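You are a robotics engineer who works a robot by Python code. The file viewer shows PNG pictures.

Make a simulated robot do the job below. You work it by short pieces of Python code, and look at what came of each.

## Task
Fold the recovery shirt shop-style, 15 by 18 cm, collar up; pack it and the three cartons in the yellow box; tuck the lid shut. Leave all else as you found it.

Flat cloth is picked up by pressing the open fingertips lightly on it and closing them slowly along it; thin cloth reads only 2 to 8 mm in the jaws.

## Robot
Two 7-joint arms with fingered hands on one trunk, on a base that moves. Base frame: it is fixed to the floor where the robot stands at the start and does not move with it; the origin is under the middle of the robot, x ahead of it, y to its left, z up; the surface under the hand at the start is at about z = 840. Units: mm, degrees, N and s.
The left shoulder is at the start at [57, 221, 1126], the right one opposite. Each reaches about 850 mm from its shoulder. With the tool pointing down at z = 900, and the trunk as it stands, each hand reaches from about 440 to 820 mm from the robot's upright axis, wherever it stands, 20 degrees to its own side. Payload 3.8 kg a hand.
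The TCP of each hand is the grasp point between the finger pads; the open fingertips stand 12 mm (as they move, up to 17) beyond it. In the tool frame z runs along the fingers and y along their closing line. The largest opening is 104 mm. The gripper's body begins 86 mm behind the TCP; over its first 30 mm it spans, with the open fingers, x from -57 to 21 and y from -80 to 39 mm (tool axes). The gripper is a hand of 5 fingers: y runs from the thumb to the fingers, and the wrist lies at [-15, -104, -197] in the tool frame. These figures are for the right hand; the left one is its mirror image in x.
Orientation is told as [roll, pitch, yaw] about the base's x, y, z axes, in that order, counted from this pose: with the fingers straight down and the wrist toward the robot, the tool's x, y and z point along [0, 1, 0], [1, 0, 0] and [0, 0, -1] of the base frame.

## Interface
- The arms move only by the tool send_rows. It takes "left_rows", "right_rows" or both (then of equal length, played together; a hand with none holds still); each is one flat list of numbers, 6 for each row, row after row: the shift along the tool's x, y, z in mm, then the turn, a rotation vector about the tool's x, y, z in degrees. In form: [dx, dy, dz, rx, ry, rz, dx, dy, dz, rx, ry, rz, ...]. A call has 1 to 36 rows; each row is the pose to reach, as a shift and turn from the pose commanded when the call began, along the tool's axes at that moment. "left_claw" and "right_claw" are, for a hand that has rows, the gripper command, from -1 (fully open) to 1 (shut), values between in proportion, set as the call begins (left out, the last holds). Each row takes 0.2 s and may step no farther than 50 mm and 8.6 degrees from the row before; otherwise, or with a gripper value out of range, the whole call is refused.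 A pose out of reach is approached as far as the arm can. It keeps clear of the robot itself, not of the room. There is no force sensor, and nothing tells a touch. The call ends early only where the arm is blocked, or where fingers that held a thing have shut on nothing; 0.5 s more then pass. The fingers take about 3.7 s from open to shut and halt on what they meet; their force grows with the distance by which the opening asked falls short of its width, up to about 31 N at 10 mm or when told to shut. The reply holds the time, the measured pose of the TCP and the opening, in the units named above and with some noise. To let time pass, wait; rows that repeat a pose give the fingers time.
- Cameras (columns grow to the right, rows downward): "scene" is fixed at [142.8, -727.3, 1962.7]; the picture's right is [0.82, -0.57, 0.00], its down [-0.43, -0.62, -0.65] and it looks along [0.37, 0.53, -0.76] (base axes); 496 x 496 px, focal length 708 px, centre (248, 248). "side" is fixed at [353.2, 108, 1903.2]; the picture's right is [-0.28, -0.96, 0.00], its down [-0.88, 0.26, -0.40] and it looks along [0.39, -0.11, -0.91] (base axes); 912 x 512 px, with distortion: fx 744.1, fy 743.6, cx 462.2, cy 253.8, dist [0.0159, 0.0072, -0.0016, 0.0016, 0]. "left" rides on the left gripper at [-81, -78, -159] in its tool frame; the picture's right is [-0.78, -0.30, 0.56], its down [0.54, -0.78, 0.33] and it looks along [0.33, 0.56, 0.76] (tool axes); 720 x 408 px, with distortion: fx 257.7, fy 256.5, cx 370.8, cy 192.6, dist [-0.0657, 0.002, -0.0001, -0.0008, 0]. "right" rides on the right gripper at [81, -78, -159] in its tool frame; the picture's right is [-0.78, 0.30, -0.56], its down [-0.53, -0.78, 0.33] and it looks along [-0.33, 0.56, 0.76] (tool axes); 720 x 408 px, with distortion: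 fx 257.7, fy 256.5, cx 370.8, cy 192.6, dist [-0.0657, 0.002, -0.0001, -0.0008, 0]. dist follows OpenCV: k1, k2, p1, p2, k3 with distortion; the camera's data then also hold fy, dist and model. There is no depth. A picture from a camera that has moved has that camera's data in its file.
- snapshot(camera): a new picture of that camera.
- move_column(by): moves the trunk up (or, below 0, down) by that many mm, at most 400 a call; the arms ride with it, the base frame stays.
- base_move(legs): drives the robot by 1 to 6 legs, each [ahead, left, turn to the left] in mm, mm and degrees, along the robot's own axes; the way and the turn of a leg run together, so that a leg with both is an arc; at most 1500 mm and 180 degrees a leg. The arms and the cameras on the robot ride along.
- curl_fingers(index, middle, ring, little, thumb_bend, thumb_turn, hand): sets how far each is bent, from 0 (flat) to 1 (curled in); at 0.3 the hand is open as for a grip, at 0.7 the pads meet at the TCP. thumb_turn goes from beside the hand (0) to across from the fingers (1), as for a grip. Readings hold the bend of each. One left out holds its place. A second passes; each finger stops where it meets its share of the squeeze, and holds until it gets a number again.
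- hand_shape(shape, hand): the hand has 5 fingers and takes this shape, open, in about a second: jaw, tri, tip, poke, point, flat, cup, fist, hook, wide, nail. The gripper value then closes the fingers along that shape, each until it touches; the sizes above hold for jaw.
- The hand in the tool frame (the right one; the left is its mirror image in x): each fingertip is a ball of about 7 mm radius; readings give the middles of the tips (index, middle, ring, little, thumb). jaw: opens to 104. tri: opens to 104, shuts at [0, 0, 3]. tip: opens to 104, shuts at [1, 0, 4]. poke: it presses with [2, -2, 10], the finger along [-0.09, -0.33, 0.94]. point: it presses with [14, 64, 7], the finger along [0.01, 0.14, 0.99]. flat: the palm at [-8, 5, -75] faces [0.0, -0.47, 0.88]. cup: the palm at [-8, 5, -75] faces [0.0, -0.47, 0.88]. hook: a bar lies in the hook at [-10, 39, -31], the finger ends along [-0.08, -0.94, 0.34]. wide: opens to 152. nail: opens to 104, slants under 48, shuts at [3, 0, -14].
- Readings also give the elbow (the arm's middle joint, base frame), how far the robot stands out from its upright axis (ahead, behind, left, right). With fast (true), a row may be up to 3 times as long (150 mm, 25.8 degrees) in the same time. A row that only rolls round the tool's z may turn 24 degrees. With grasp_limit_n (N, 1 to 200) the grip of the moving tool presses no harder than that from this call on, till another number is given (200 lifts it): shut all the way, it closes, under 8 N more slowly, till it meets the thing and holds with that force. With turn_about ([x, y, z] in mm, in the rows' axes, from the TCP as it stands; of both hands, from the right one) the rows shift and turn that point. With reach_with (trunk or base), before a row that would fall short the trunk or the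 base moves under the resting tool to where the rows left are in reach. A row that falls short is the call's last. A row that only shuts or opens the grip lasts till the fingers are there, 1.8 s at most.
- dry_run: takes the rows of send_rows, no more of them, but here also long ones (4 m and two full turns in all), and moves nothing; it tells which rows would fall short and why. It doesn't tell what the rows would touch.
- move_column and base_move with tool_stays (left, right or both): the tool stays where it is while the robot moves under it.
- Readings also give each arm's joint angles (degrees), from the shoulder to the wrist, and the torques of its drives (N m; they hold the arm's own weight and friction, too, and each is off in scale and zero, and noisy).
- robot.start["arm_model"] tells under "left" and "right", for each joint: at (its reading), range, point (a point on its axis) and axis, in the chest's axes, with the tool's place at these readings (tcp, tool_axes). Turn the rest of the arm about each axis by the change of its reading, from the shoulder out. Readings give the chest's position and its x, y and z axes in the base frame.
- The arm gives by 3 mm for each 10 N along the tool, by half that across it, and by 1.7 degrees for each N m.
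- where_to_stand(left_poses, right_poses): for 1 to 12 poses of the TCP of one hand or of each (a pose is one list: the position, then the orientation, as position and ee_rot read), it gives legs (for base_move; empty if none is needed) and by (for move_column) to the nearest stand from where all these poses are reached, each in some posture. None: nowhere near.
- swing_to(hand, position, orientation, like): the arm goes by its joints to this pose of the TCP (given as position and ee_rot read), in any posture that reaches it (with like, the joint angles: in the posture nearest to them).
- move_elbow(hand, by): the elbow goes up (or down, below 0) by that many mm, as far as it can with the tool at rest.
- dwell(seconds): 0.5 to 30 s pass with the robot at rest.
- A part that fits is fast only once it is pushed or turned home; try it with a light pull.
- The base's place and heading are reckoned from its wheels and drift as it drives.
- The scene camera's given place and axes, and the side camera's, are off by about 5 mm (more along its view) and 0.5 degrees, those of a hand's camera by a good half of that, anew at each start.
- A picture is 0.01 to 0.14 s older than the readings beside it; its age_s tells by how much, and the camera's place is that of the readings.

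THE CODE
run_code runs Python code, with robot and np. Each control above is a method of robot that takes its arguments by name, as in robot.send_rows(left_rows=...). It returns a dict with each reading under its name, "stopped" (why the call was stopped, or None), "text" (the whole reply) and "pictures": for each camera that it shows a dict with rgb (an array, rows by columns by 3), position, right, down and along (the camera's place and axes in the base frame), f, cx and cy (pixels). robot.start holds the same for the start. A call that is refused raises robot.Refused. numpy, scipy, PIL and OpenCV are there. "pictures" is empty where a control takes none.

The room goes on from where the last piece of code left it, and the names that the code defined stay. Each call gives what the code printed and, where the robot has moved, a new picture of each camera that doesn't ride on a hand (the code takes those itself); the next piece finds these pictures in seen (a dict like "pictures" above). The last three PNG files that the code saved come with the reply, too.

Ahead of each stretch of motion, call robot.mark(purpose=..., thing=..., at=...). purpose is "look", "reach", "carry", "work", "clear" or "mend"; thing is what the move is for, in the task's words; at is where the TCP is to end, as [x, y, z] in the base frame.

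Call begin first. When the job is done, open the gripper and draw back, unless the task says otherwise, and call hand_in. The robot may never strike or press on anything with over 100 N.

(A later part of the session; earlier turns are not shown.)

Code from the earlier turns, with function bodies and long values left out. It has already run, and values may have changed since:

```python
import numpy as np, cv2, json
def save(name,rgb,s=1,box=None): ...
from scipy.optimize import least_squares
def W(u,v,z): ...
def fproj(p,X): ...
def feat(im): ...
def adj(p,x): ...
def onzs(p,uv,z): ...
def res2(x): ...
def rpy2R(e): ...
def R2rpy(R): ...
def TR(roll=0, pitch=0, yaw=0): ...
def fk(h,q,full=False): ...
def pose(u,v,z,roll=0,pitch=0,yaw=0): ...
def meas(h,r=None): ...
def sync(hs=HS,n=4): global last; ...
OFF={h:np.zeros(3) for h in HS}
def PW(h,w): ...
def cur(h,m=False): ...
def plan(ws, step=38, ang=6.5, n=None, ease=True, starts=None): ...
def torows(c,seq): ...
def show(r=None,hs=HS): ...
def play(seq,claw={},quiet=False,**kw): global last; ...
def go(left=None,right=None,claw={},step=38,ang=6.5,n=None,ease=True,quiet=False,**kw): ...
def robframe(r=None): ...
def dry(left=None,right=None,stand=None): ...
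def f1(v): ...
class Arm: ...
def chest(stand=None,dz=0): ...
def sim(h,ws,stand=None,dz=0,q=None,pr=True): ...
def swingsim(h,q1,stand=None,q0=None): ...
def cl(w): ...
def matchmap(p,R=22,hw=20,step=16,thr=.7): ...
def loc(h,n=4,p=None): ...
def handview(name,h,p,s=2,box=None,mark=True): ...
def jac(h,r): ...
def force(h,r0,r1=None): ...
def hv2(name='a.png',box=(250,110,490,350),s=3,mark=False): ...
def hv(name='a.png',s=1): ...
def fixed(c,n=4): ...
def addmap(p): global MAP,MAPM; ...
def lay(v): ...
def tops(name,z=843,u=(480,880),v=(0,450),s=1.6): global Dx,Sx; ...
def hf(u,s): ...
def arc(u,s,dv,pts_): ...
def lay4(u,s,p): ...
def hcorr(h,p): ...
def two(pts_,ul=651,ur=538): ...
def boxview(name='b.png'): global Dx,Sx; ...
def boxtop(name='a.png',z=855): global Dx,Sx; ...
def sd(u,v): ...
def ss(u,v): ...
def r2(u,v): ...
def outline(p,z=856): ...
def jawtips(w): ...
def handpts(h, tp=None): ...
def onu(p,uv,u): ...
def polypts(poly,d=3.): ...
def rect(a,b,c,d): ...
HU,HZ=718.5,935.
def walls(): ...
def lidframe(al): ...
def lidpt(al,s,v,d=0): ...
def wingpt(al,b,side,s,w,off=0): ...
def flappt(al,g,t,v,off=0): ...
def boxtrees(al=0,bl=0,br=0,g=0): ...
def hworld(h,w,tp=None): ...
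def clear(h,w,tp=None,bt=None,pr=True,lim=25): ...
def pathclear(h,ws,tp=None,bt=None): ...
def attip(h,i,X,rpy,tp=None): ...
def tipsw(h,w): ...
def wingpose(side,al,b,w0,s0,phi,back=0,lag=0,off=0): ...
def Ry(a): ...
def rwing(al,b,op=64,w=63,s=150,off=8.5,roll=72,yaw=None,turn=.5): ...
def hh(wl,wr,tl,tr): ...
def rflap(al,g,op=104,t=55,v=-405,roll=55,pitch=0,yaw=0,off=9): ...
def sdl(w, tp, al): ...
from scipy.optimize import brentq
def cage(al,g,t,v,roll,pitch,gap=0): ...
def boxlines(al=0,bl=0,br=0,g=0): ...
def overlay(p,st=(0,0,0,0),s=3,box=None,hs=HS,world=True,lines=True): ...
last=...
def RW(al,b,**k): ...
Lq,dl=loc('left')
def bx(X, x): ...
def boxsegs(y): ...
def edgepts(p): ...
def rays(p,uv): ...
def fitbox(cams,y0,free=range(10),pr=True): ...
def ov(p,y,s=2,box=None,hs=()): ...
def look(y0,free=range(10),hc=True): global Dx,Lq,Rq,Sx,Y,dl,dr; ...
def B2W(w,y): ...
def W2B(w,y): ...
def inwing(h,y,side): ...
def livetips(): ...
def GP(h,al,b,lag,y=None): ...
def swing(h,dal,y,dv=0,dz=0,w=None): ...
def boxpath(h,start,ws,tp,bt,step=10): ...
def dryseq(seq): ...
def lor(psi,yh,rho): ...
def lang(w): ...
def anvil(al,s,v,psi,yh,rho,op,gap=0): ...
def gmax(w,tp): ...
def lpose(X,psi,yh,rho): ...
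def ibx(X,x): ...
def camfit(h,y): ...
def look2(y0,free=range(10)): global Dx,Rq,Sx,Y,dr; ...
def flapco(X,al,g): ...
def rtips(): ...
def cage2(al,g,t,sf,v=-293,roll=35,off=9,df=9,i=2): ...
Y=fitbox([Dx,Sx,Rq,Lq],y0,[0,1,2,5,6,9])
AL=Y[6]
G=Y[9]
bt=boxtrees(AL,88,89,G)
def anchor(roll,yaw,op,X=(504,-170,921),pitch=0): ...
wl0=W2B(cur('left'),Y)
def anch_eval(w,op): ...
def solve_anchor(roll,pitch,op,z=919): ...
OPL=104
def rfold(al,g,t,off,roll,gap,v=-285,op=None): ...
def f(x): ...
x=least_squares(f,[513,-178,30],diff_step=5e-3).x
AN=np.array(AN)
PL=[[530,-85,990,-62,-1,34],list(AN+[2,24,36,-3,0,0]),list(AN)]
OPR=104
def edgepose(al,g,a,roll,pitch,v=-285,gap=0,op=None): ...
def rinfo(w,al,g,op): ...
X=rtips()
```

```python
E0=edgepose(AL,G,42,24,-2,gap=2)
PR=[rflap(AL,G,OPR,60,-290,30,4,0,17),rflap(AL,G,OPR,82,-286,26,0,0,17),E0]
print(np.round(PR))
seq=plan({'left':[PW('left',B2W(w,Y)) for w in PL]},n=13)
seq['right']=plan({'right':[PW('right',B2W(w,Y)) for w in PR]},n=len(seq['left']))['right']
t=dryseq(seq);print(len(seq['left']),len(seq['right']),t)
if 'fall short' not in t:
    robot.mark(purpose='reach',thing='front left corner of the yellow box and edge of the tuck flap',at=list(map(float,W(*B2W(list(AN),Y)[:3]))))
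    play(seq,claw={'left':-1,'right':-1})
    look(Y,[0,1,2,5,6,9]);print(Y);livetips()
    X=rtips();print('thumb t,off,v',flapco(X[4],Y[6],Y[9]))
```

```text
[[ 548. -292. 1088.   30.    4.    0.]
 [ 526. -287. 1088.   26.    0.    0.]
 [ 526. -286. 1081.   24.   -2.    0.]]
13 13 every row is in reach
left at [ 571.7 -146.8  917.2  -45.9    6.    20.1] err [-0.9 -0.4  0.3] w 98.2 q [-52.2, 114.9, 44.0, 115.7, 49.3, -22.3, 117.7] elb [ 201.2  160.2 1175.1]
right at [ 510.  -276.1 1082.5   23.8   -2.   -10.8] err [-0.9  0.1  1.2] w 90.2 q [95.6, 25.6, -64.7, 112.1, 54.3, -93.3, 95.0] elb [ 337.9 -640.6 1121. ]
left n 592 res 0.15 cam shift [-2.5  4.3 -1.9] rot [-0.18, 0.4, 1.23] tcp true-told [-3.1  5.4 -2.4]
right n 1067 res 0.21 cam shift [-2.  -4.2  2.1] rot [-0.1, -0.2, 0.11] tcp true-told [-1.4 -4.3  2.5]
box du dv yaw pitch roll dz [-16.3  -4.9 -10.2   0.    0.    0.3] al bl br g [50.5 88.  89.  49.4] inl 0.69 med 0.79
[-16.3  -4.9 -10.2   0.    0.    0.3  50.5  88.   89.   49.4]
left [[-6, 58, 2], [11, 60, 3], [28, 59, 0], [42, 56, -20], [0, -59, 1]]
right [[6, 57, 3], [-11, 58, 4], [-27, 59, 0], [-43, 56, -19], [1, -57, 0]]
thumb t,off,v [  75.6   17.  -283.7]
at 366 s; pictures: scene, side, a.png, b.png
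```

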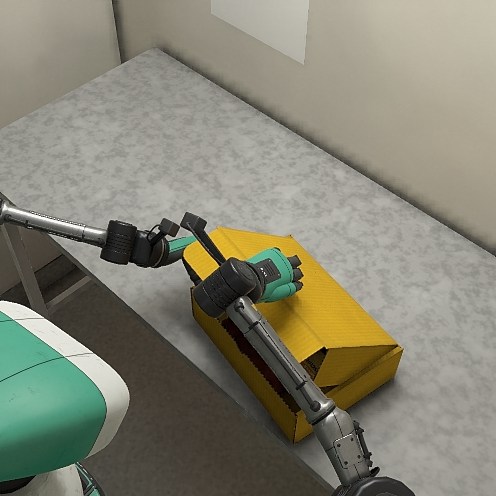

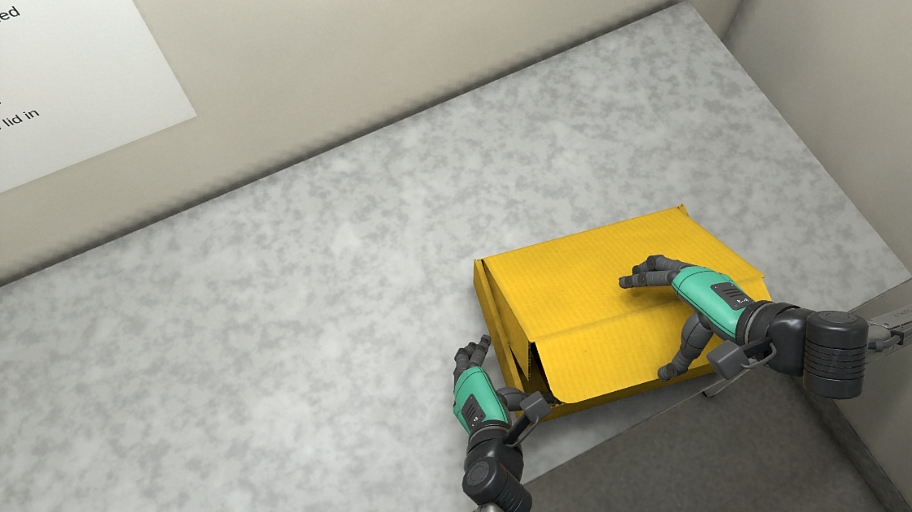

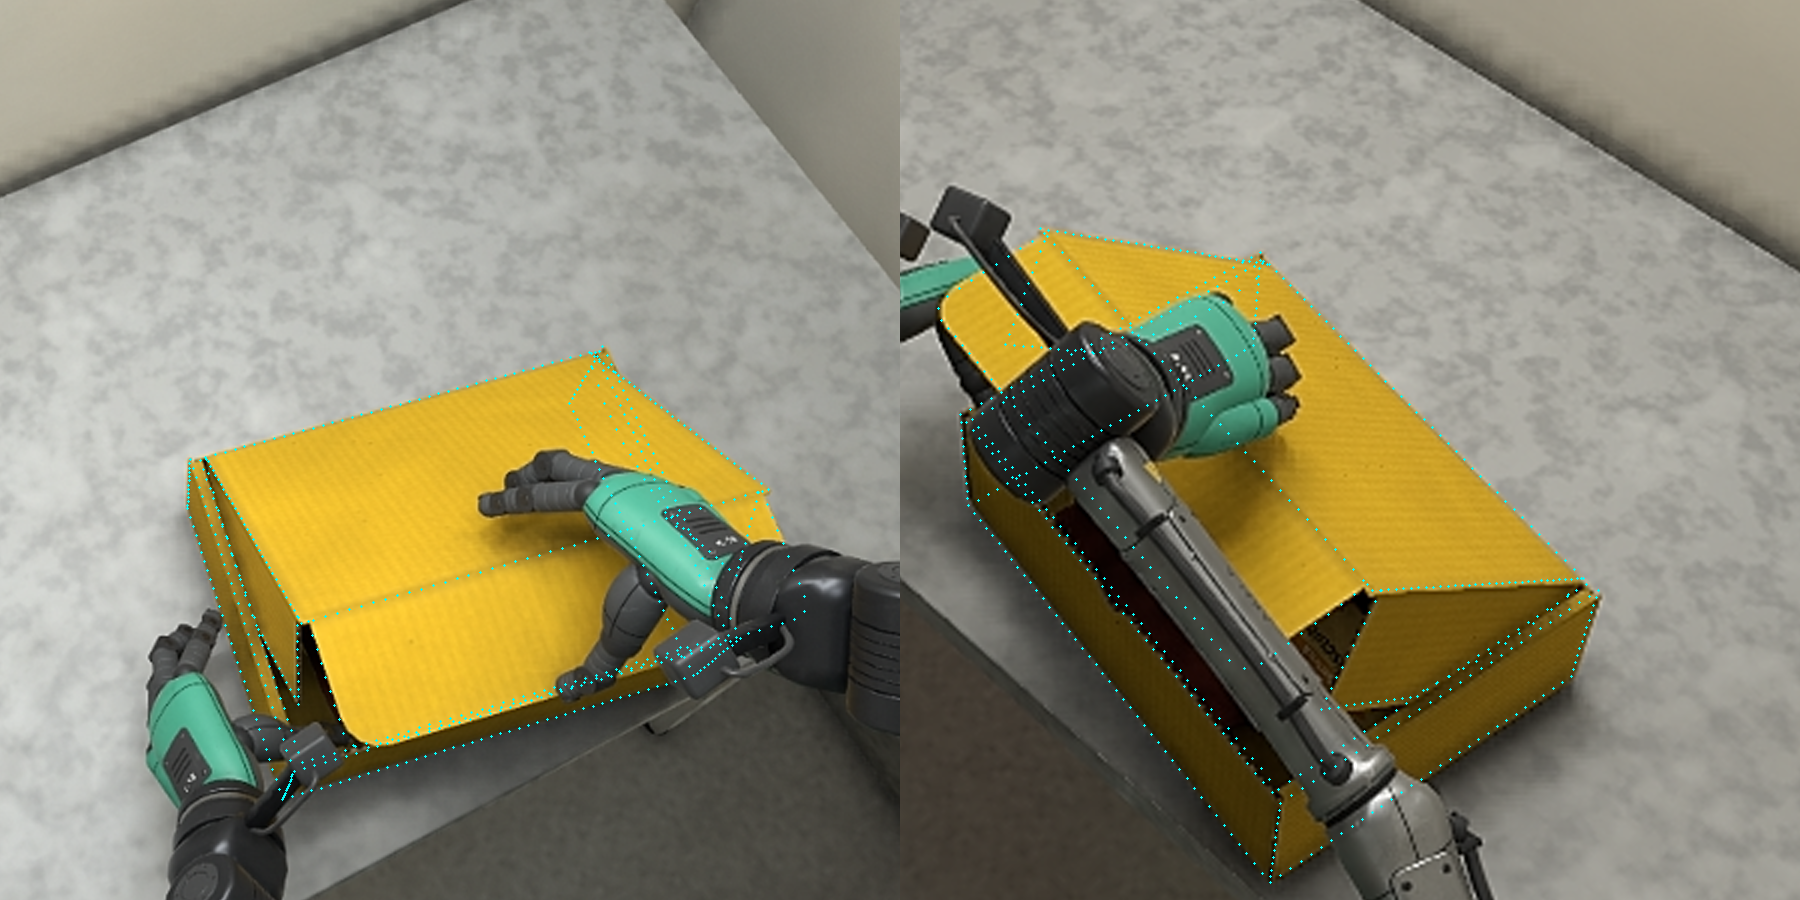

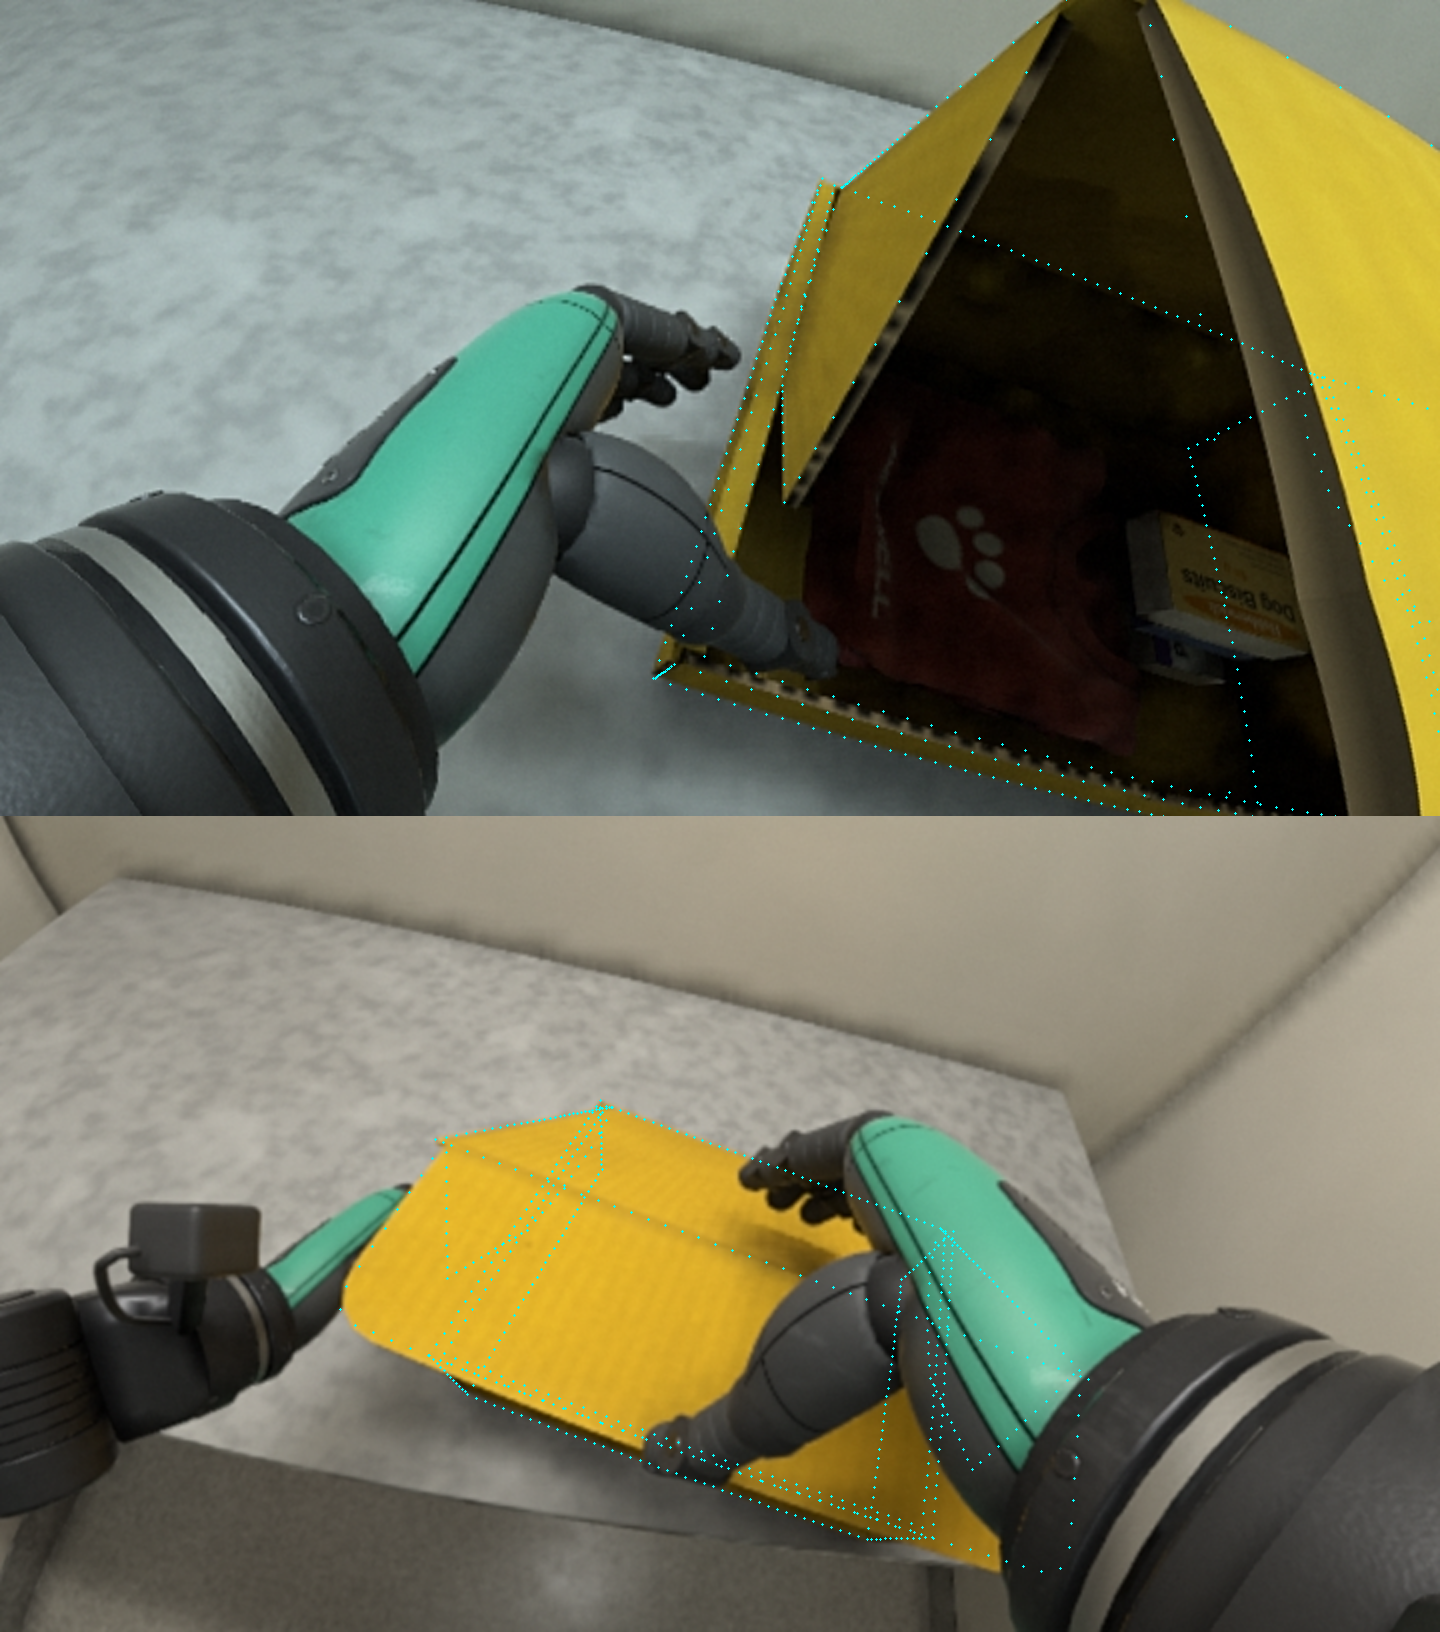

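```python
def zoomtip(p,X,half,s,edge=None):
    uv=fproj(p,W(*X))[0];x0,y0=int(uv[0])-half,int(uv[1])-half
    im=np.ascontiguousarray(p['rgb']).astype(np.float32);im=np.clip(255*(im/255)**.7,0,255).astype(np.uint8)
    im=cv2.resize(im[max(y0,0):y0+2*half,x0:x0+2*half],None,fx=s,fy=s,interpolation=cv2.INTER_CUBIC)
    d=np.linalg.norm(W(*X)-p['position']);q=fproj(p,W(*X)+7*p['right'])[0];r=np.linalg.norm(q-uv)
    cv2.circle(im,(int((uv[0]-x0+.5)*s),int((uv[1]-max(y0,0)+.5)*s)),int(r*s),(255,0,0),1)
    if edge is not None:
        for E in edge:
            q=fproj(p,W(*E))[0];cv2.circle(im,(int((q[0]-x0+.5)*s),int((q[1]-max(y0,0)+.5)*s)),2,(0,255,255),-1)
    return im
X=rtips();Xw=bx(X[4],Y);ed=[bx(flappt(Y[6],Y[9],np.array(77.),np.array(float(v)),0),Y) for v in range(-380,-200,5)]
Dx=fixed('side',10);Rq,dr=loc('right',8)
save('a.png',np.hstack([zoomtip(Dx,Xw,40,10,ed),zoomtip(Rq,Xw,50,8,ed)]))
print(last['right_fingertips'],last['right_grip_width']);livetips()
```

```text
right n 1076 res 0.20 cam shift [-2.1 -4.1  2.2] rot [-0.1, -0.21, 0.1] tcp true-told [-1.4 -4.3  2.6]
[[5.7, 56.8, 3.1], [-11.2, 58.6, 3.7], [-28.4, 60.2, -0.1], [-43.2, 57.4, -19.5], [0.6, -55.9, 0.8]] 90.2
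left [[-6, 58, 2], [11, 60, 3], [28, 59, 0], [42, 56, -20], [0, -59, 1]]
right [[6, 57, 3], [-11, 58, 4], [-27, 59, 0], [-43, 56, -19], [0, -57, 1]]
at 381 s; pictures: scene, side, a.png
```

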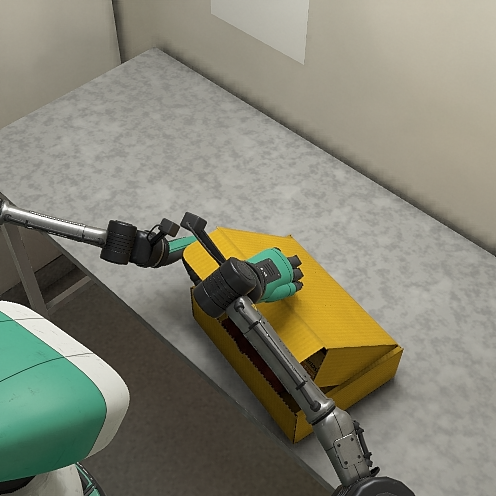

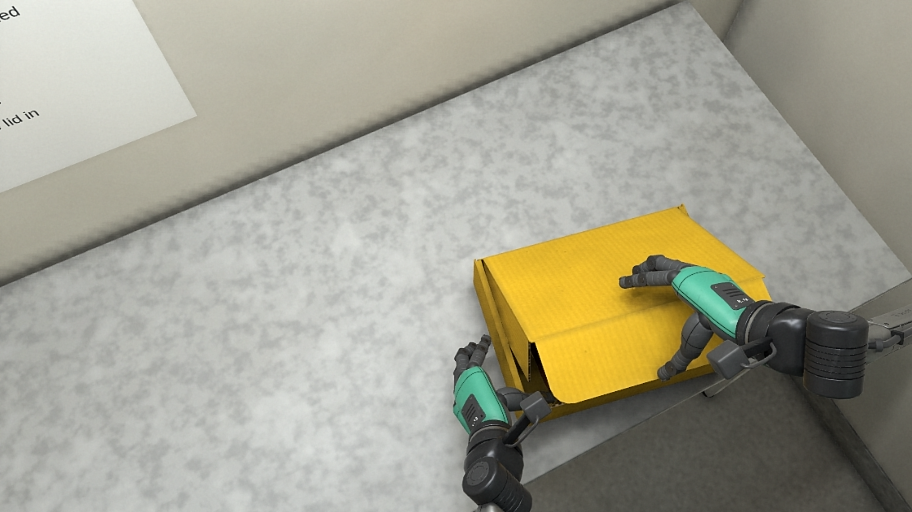

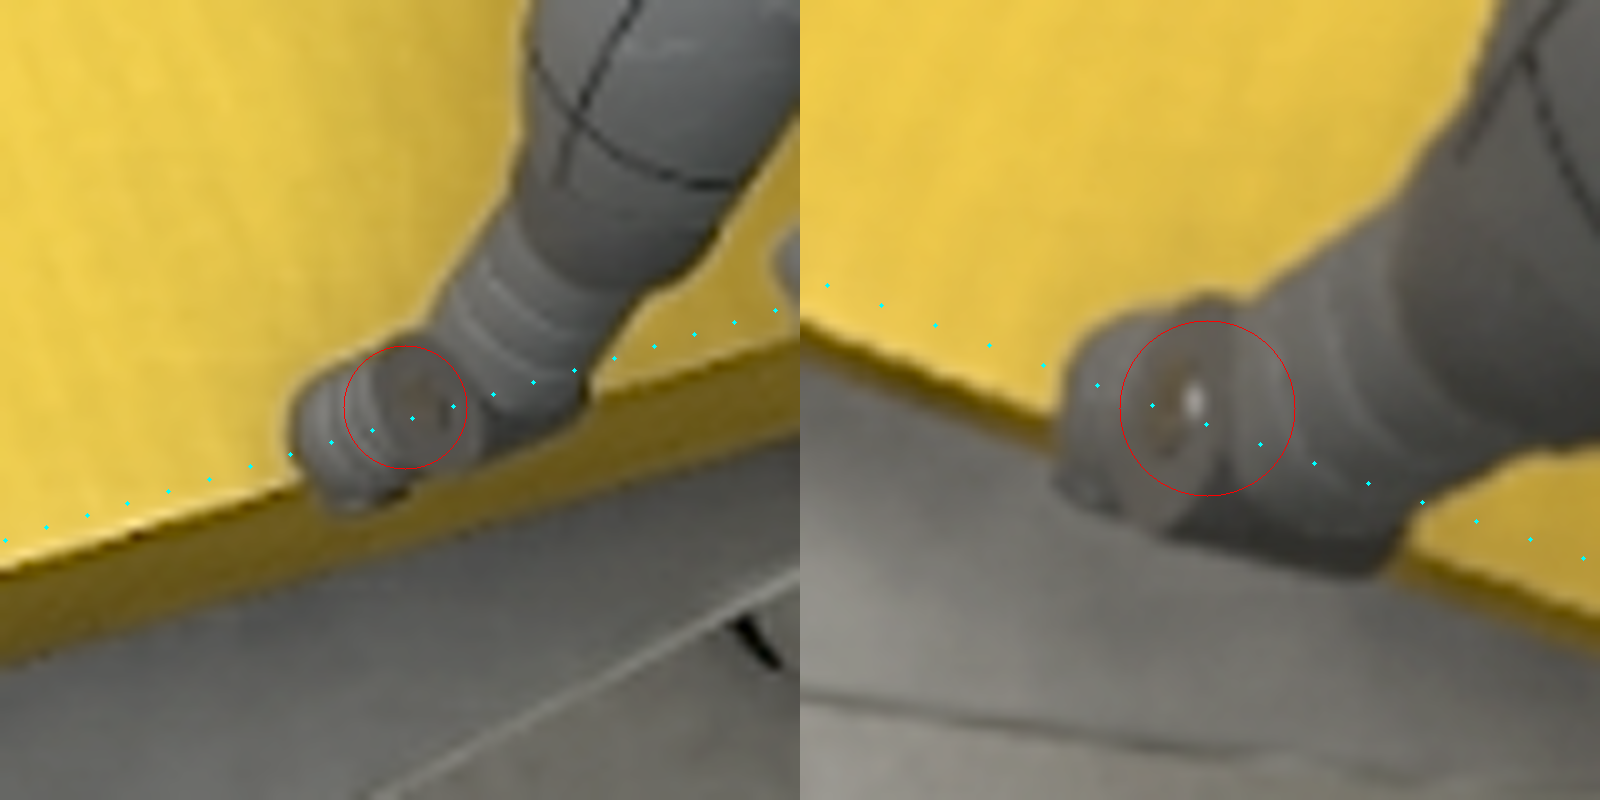

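```python
OFF['right']=-dr;OFF['left']=-dl
AL=Y[6];G=Y[9]
w=W2B(cur('right'),Y);c0=flapco(np.array(w[:3])+rpy2R(w[3:])@jawtips(104)[4],AL,G);print(np.round(w),c0)
F=[rflap(AL,g,OPR,t,c0[2],24,pi,0,off) for g,t,off,pi in ((58,c0[0]-5,c0[1]-1,-3),(68,c0[0]-7.5,c0[1]-2,-5),(79,c0[0]-9,c0[1]-3,-6))]
for w,g in zip(F,(58,68,79)): rinfo(w,AL,g,104)
robot.mark(purpose='work',thing='tuck flap of the lid',at=list(map(float,W(*B2W(F[-1],Y)[:3]))))
r0=last
go(right=[B2W(w,Y) for w in F],step=9)
y0=Y.copy();y0[9]=72
look(y0,[0,1,2,5,6,9]);print(Y);show();print(force('left',r0));livetips()
X=rtips();print('thumb t,off,v',flapco(X[4],Y[6],Y[9]))
```

```text
[ 525. -285. 1083.   24.   -2.   -0.] [  79.    14.4 -283.4]
58 [ 530. -285. 1073.   24.   -3.    0.] thumb [  74.   13. -283.] (4.5, 'thumb') lid [10.8, 'f2', 181] palm 35
68 [ 536. -285. 1063.   24.   -5.    0.] thumb [  72.   12. -283.] (3.5, 'thumb') lid [8.0, 'f2', 171] palm 25
79 [ 543. -285. 1051.   24.   -6.    0.] thumb [  70.   11. -283.] (2.6, 'thumb') lid [4.7, 'f2', 159] palm 16
right at [ 526.4 -278.1 1052.5   24.    -5.8  -10.3] err [-2.8  0.6  1.4] w 93.1 q [92.0, 27.6, -68.2, 113.6, 47.0, -88.3, 94.6] elb [ 333.2 -649.8 1103. ]
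left n 586 res 0.14 cam shift [-2.5  4.2 -1.8] rot [-0.19, 0.42, 1.22] tcp true-told [-3.1  5.2 -2.2]
right n 893 res 0.21 cam shift [-2.6 -3.5  2.2] rot [-0.15, -0.19, 0.13] tcp true-told [-2.  -3.7  2.6]
box du dv yaw pitch roll dz [-7.4 -5.  -9.   0.   0.  -0.6] al bl br g [52.2 88.  89.  66.5] inl 0.71 med 0.86
[-7.4 -5.  -9.   0.   0.  -0.6 52.2 88.  89.  66.5]
left at [ 568.6 -142.1  910.9  -45.9    6.    20.2] err [-0.8 -0.4  1. ] w 97.0 q [-52.2, 115.0, 44.0, 115.6, 49.6, -22.3, 117.6] elb [ 201.1  160.3 1175.9]
right at [ 526.4 -278.1 1052.5   24.    -5.8  -10.3] err [-2.8  0.6  1.4] w 93.1 q [92.0, 27.6, -68.2, 113.6, 47.0, -88.3, 94.6] elb [ 333.2 -649.8 1103. ]
[-1.   1.2  1.5]
left [[-6, 58, 2], [11, 60, 3], [28, 59, 0], [42, 56, -20], [0, -60, 1]]
right [[7, 57, 2], [-10, 58, 4], [-27, 60, 0], [-43, 56, -20], [0, -58, 1]]
thumb t,off,v [  72.6   10.5 -281.5]
at 396 s; pictures: scene, side, a.png, b.png
```

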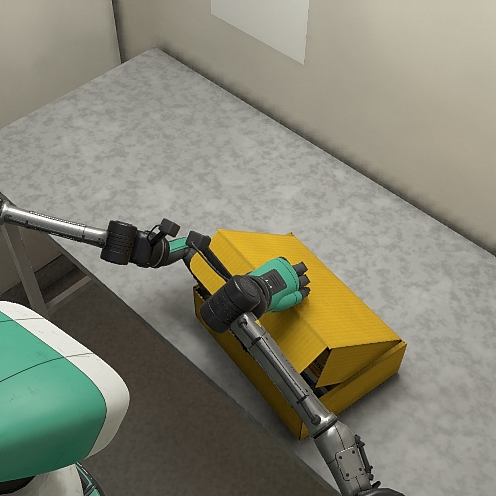

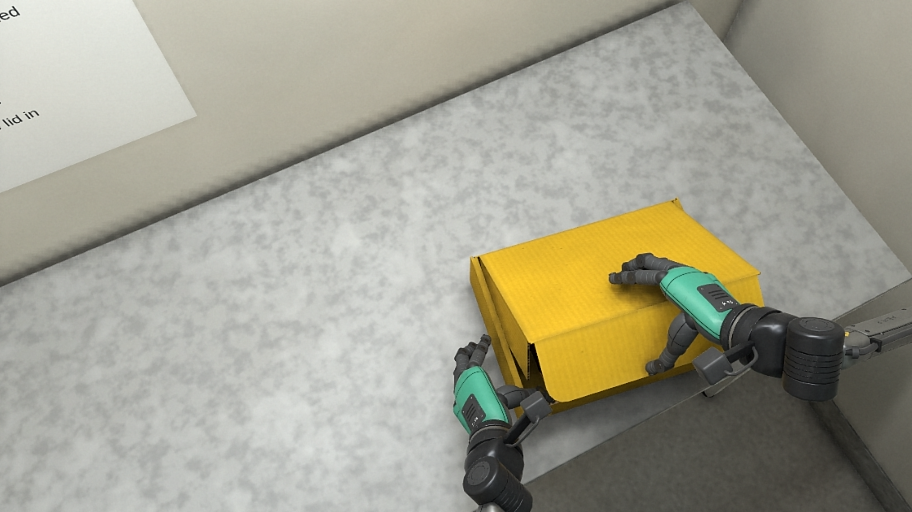

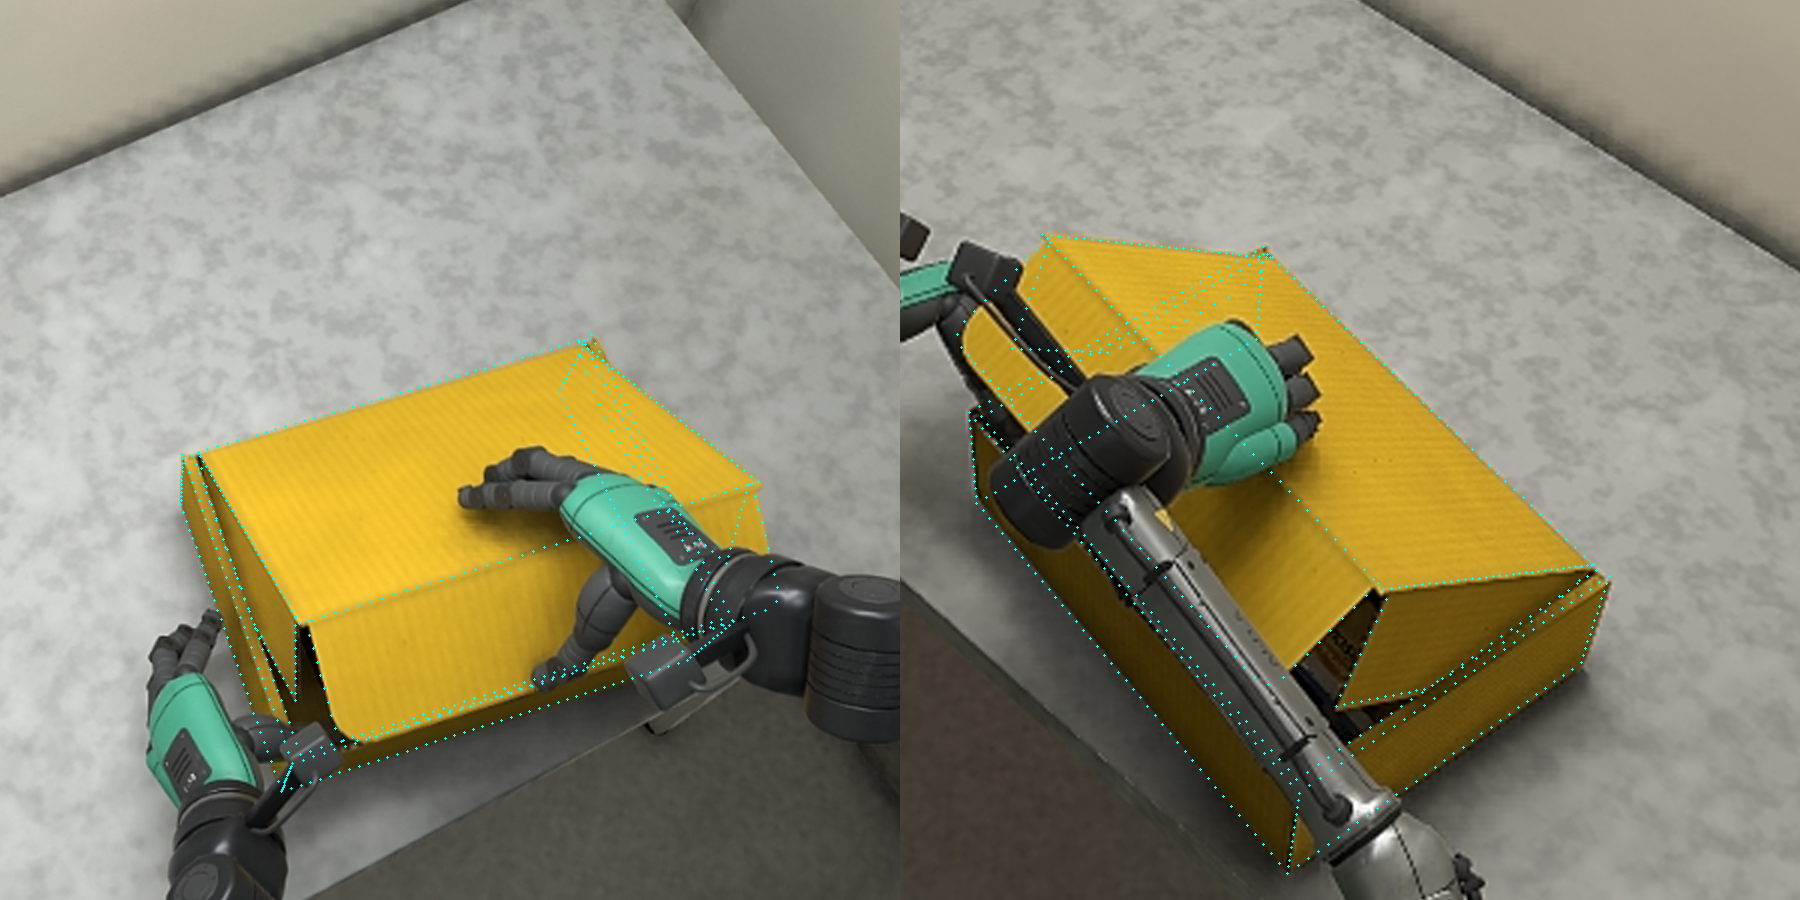

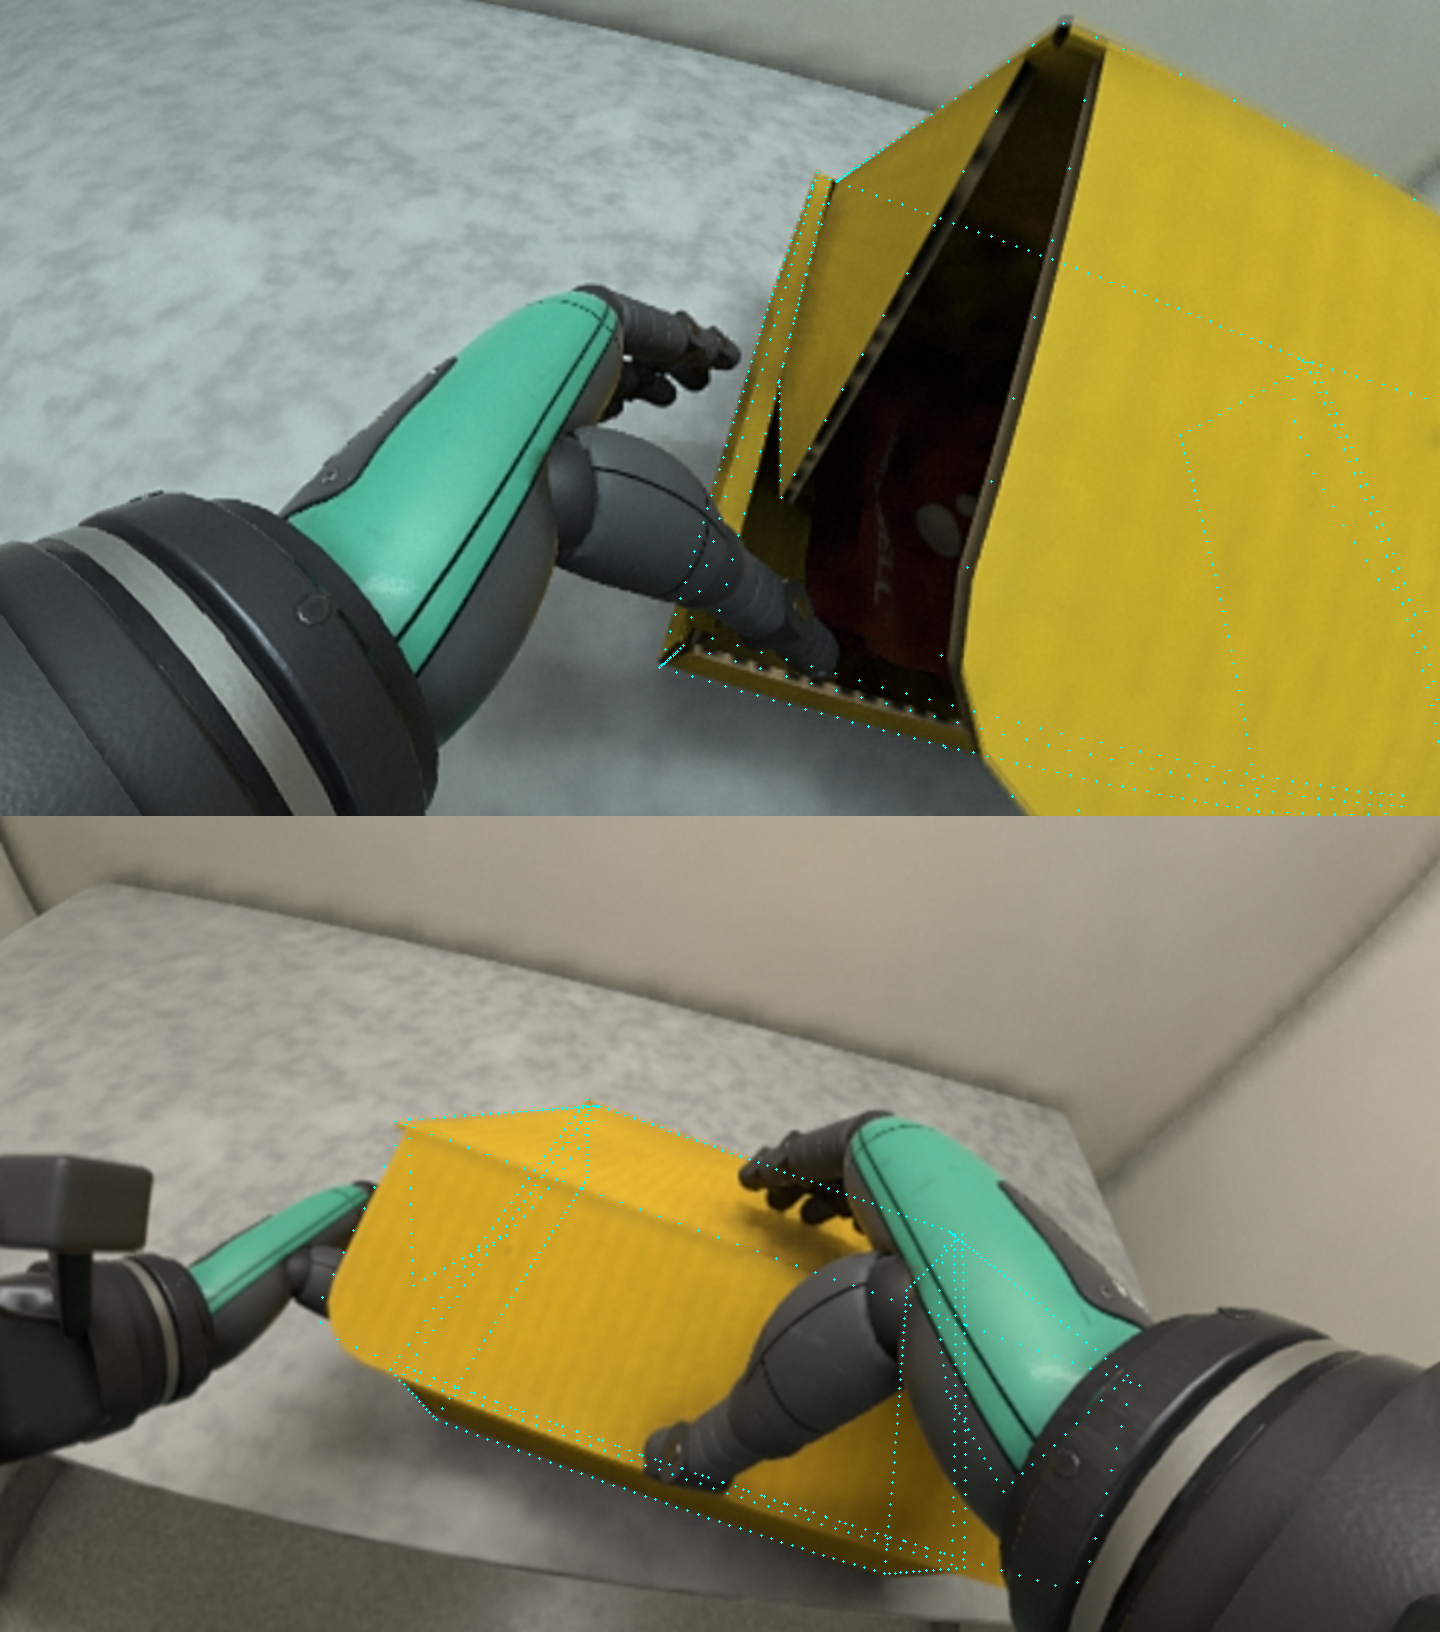

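```python
OFF['right']=-dr;OFF['left']=-dl
AL=Y[6];G=Y[9]
w=W2B(cur('right'),Y);c0=flapco(np.array(w[:3])+rpy2R(w[3:])@jawtips(104)[4],AL,G);print(np.round(w),c0,sdl(w,jawtips(104),AL))
GS=(78,90,102,114)
F=[rflap(AL,g,OPR,c0[0]-dt,c0[2],ro,pi,0,c0[1]-do) for g,dt,do,pi,ro in zip(GS,(2,4,6,8),(1,2,2.5,3),(-8,-9,-8,-5),(23,22,21,20))]
for w,g in zip(F,GS): rinfo(w,AL,g,104)
print([hh(W2B(cur('left'),Y),w,jawtips(104),jawtips(104)) for w in F],[clear('left',W2B(cur('left'),Y),None,boxtrees(AL,88,89,g),False)['flap'] for g in GS])
print(dry(right=[B2W(w,Y) for w in F])[:60])
```

```text
[ 534. -284. 1051.   24.   -6.   -1.] [  73.     4.9 -281.8] (np.float64(3.2554097718316353), 'f2', np.float64(166.0))
78 [ 543. -283. 1041.   23.   -8.    0.] thumb [  71.    4. -282.] (-4.9, 'thumb') lid [3.4, 'f2', 154] palm 14
90 [ 555. -283. 1032.   22.   -9.    0.] thumb [  69.    3. -282.] (-6.0, 'thumb') lid [4.9, 'f2', 140] palm 11
102 [ 569. -283. 1025.   21.   -8.   -0.] thumb [  67.    2. -282.] (-6.3, 'thumb') lid [6.7, 'f2', 124] palm 10
114 [ 583. -283. 1018.   20.   -5.    0.] thumb [  65.    2. -282.] (-6.8, 'thumb') lid [8.1, 'f2', 107] palm 13
[(141, 'thumb', 'thumb'), (135, 'thumb', 'thumb'), (131, 'thumb', 'thumb'), (131, 'thumb', 'thumb')] [(42.6, 'cam'), (44.6, 'thumb'), (41.1, 'thumb'), (43.2, 'thumb')]
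every row is in reach
right fingertips at the last pose, as
at 399 s; pictures: scene, side
```

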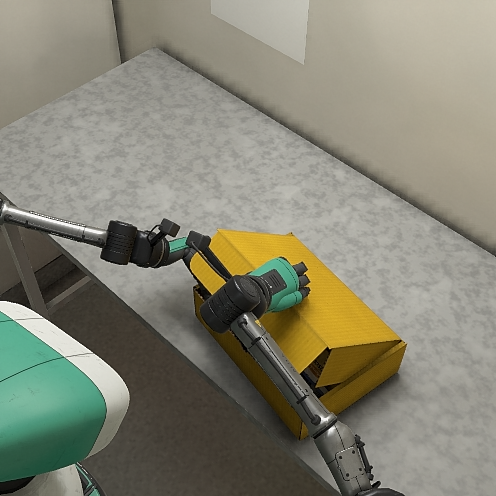

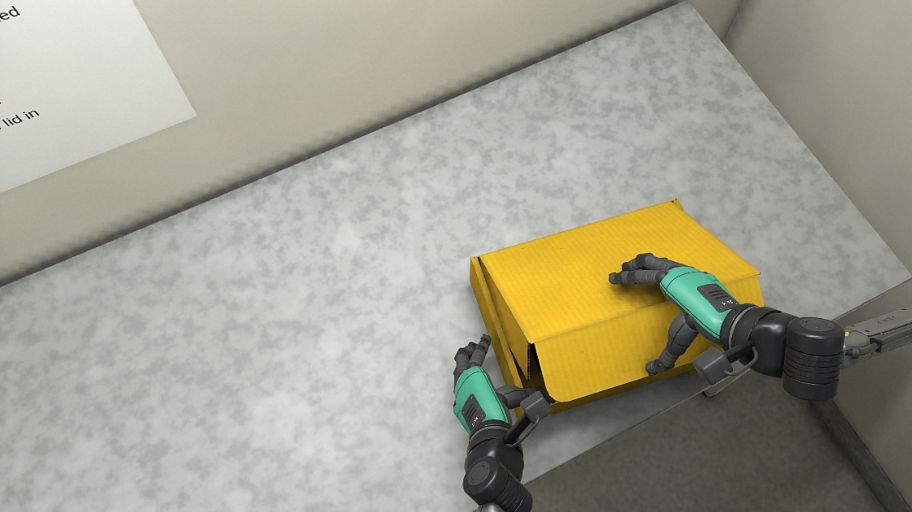

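```python
GS=(78,90,101,111)
F=[rflap(AL,g,OPR,c0[0]-dt,c0[2],ro,pi,0,c0[1]-do) for g,dt,do,pi,ro in zip(GS,(2,4,6,8),(0.5,1,1,1),(-8,-9,-9,-7),(23,22,21,20))]
robot.mark(purpose='work',thing='tuck flap of the lid',at=list(map(float,W(*B2W(F[-1],Y)[:3]))))
go(right=[B2W(w,Y) for w in F],step=10)
y0=Y.copy();y0[9]=106;y0[0]+=3
look(y0,[0,1,2,5,6,9]);print(Y);show();print(force('left',r0));livetips()
X=rtips();print('thumb t,off,v',flapco(X[4],Y[6],Y[9]));e_,n_=lidframe(Y[6]);print('fingers s',(X-[HU,0,HZ])@e_,'d',(X-[HU,0,HZ])@n_)
```

```text
right at [ 568.9 -282.8 1022.6   19.8   -6.8   -8.7] err [-3.1  0.9  0.8] w 91.5 q [91.7, 26.2, -72.0, 105.1, 44.9, -82.9, 88.0] elb [ 336.6 -642.3 1099.1]
left n 576 res 0.15 cam shift [-2.5  4.4 -1.7] rot [-0.25, 0.45, 1.24] tcp true-told [-3.2  5.3 -2.1]
right n 751 res 0.18 cam shift [-2.4 -3.8  2.3] rot [-0.17, -0.21, 0.13] tcp true-told [-1.7 -4.   2.8]
box du dv yaw pitch roll dz [ 1.6 -1.  -5.7  0.   0.   0.3] al bl br g [ 52.5  88.   89.  106.4] inl 0.77 med 0.68
[  1.6  -1.   -5.7   0.    0.    0.3  52.5  88.   89.  106.4]
left at [ 569.  -142.1  911.   -46.     5.9   20.4] err [-0.4 -0.2  0.9] w 99.8 q [-52.3, 114.9, 44.2, 115.7, 49.1, -22.6, 118.0] elb [ 201.2  160.2 1175. ]
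right at [ 568.9 -282.8 1022.6   19.8   -6.8   -8.7] err [-3.1  0.9  0.8] w 91.5 q [91.7, 26.2, -72.0, 105.1, 44.9, -82.9, 88.0] elb [ 336.6 -642.3 1099.1]
[ 5.4 -2.7 -1.7]
left [[-6, 58, 2], [11, 60, 3], [28, 59, 0], [42, 56, -20], [0, -59, 0]]
right [[6, 57, 2], [-10, 58, 3], [-27, 60, -1], [-42, 57, -20], [0, -59, 0]]
thumb t,off,v [  64.4    8.5 -283.2]
fingers s [132.1 127.1 125.1 137.2 214.4] d [-16.2 -12.5 -11.4 -18.3  64.2]
at 414 s; pictures: scene, side, a.png, b.png
```

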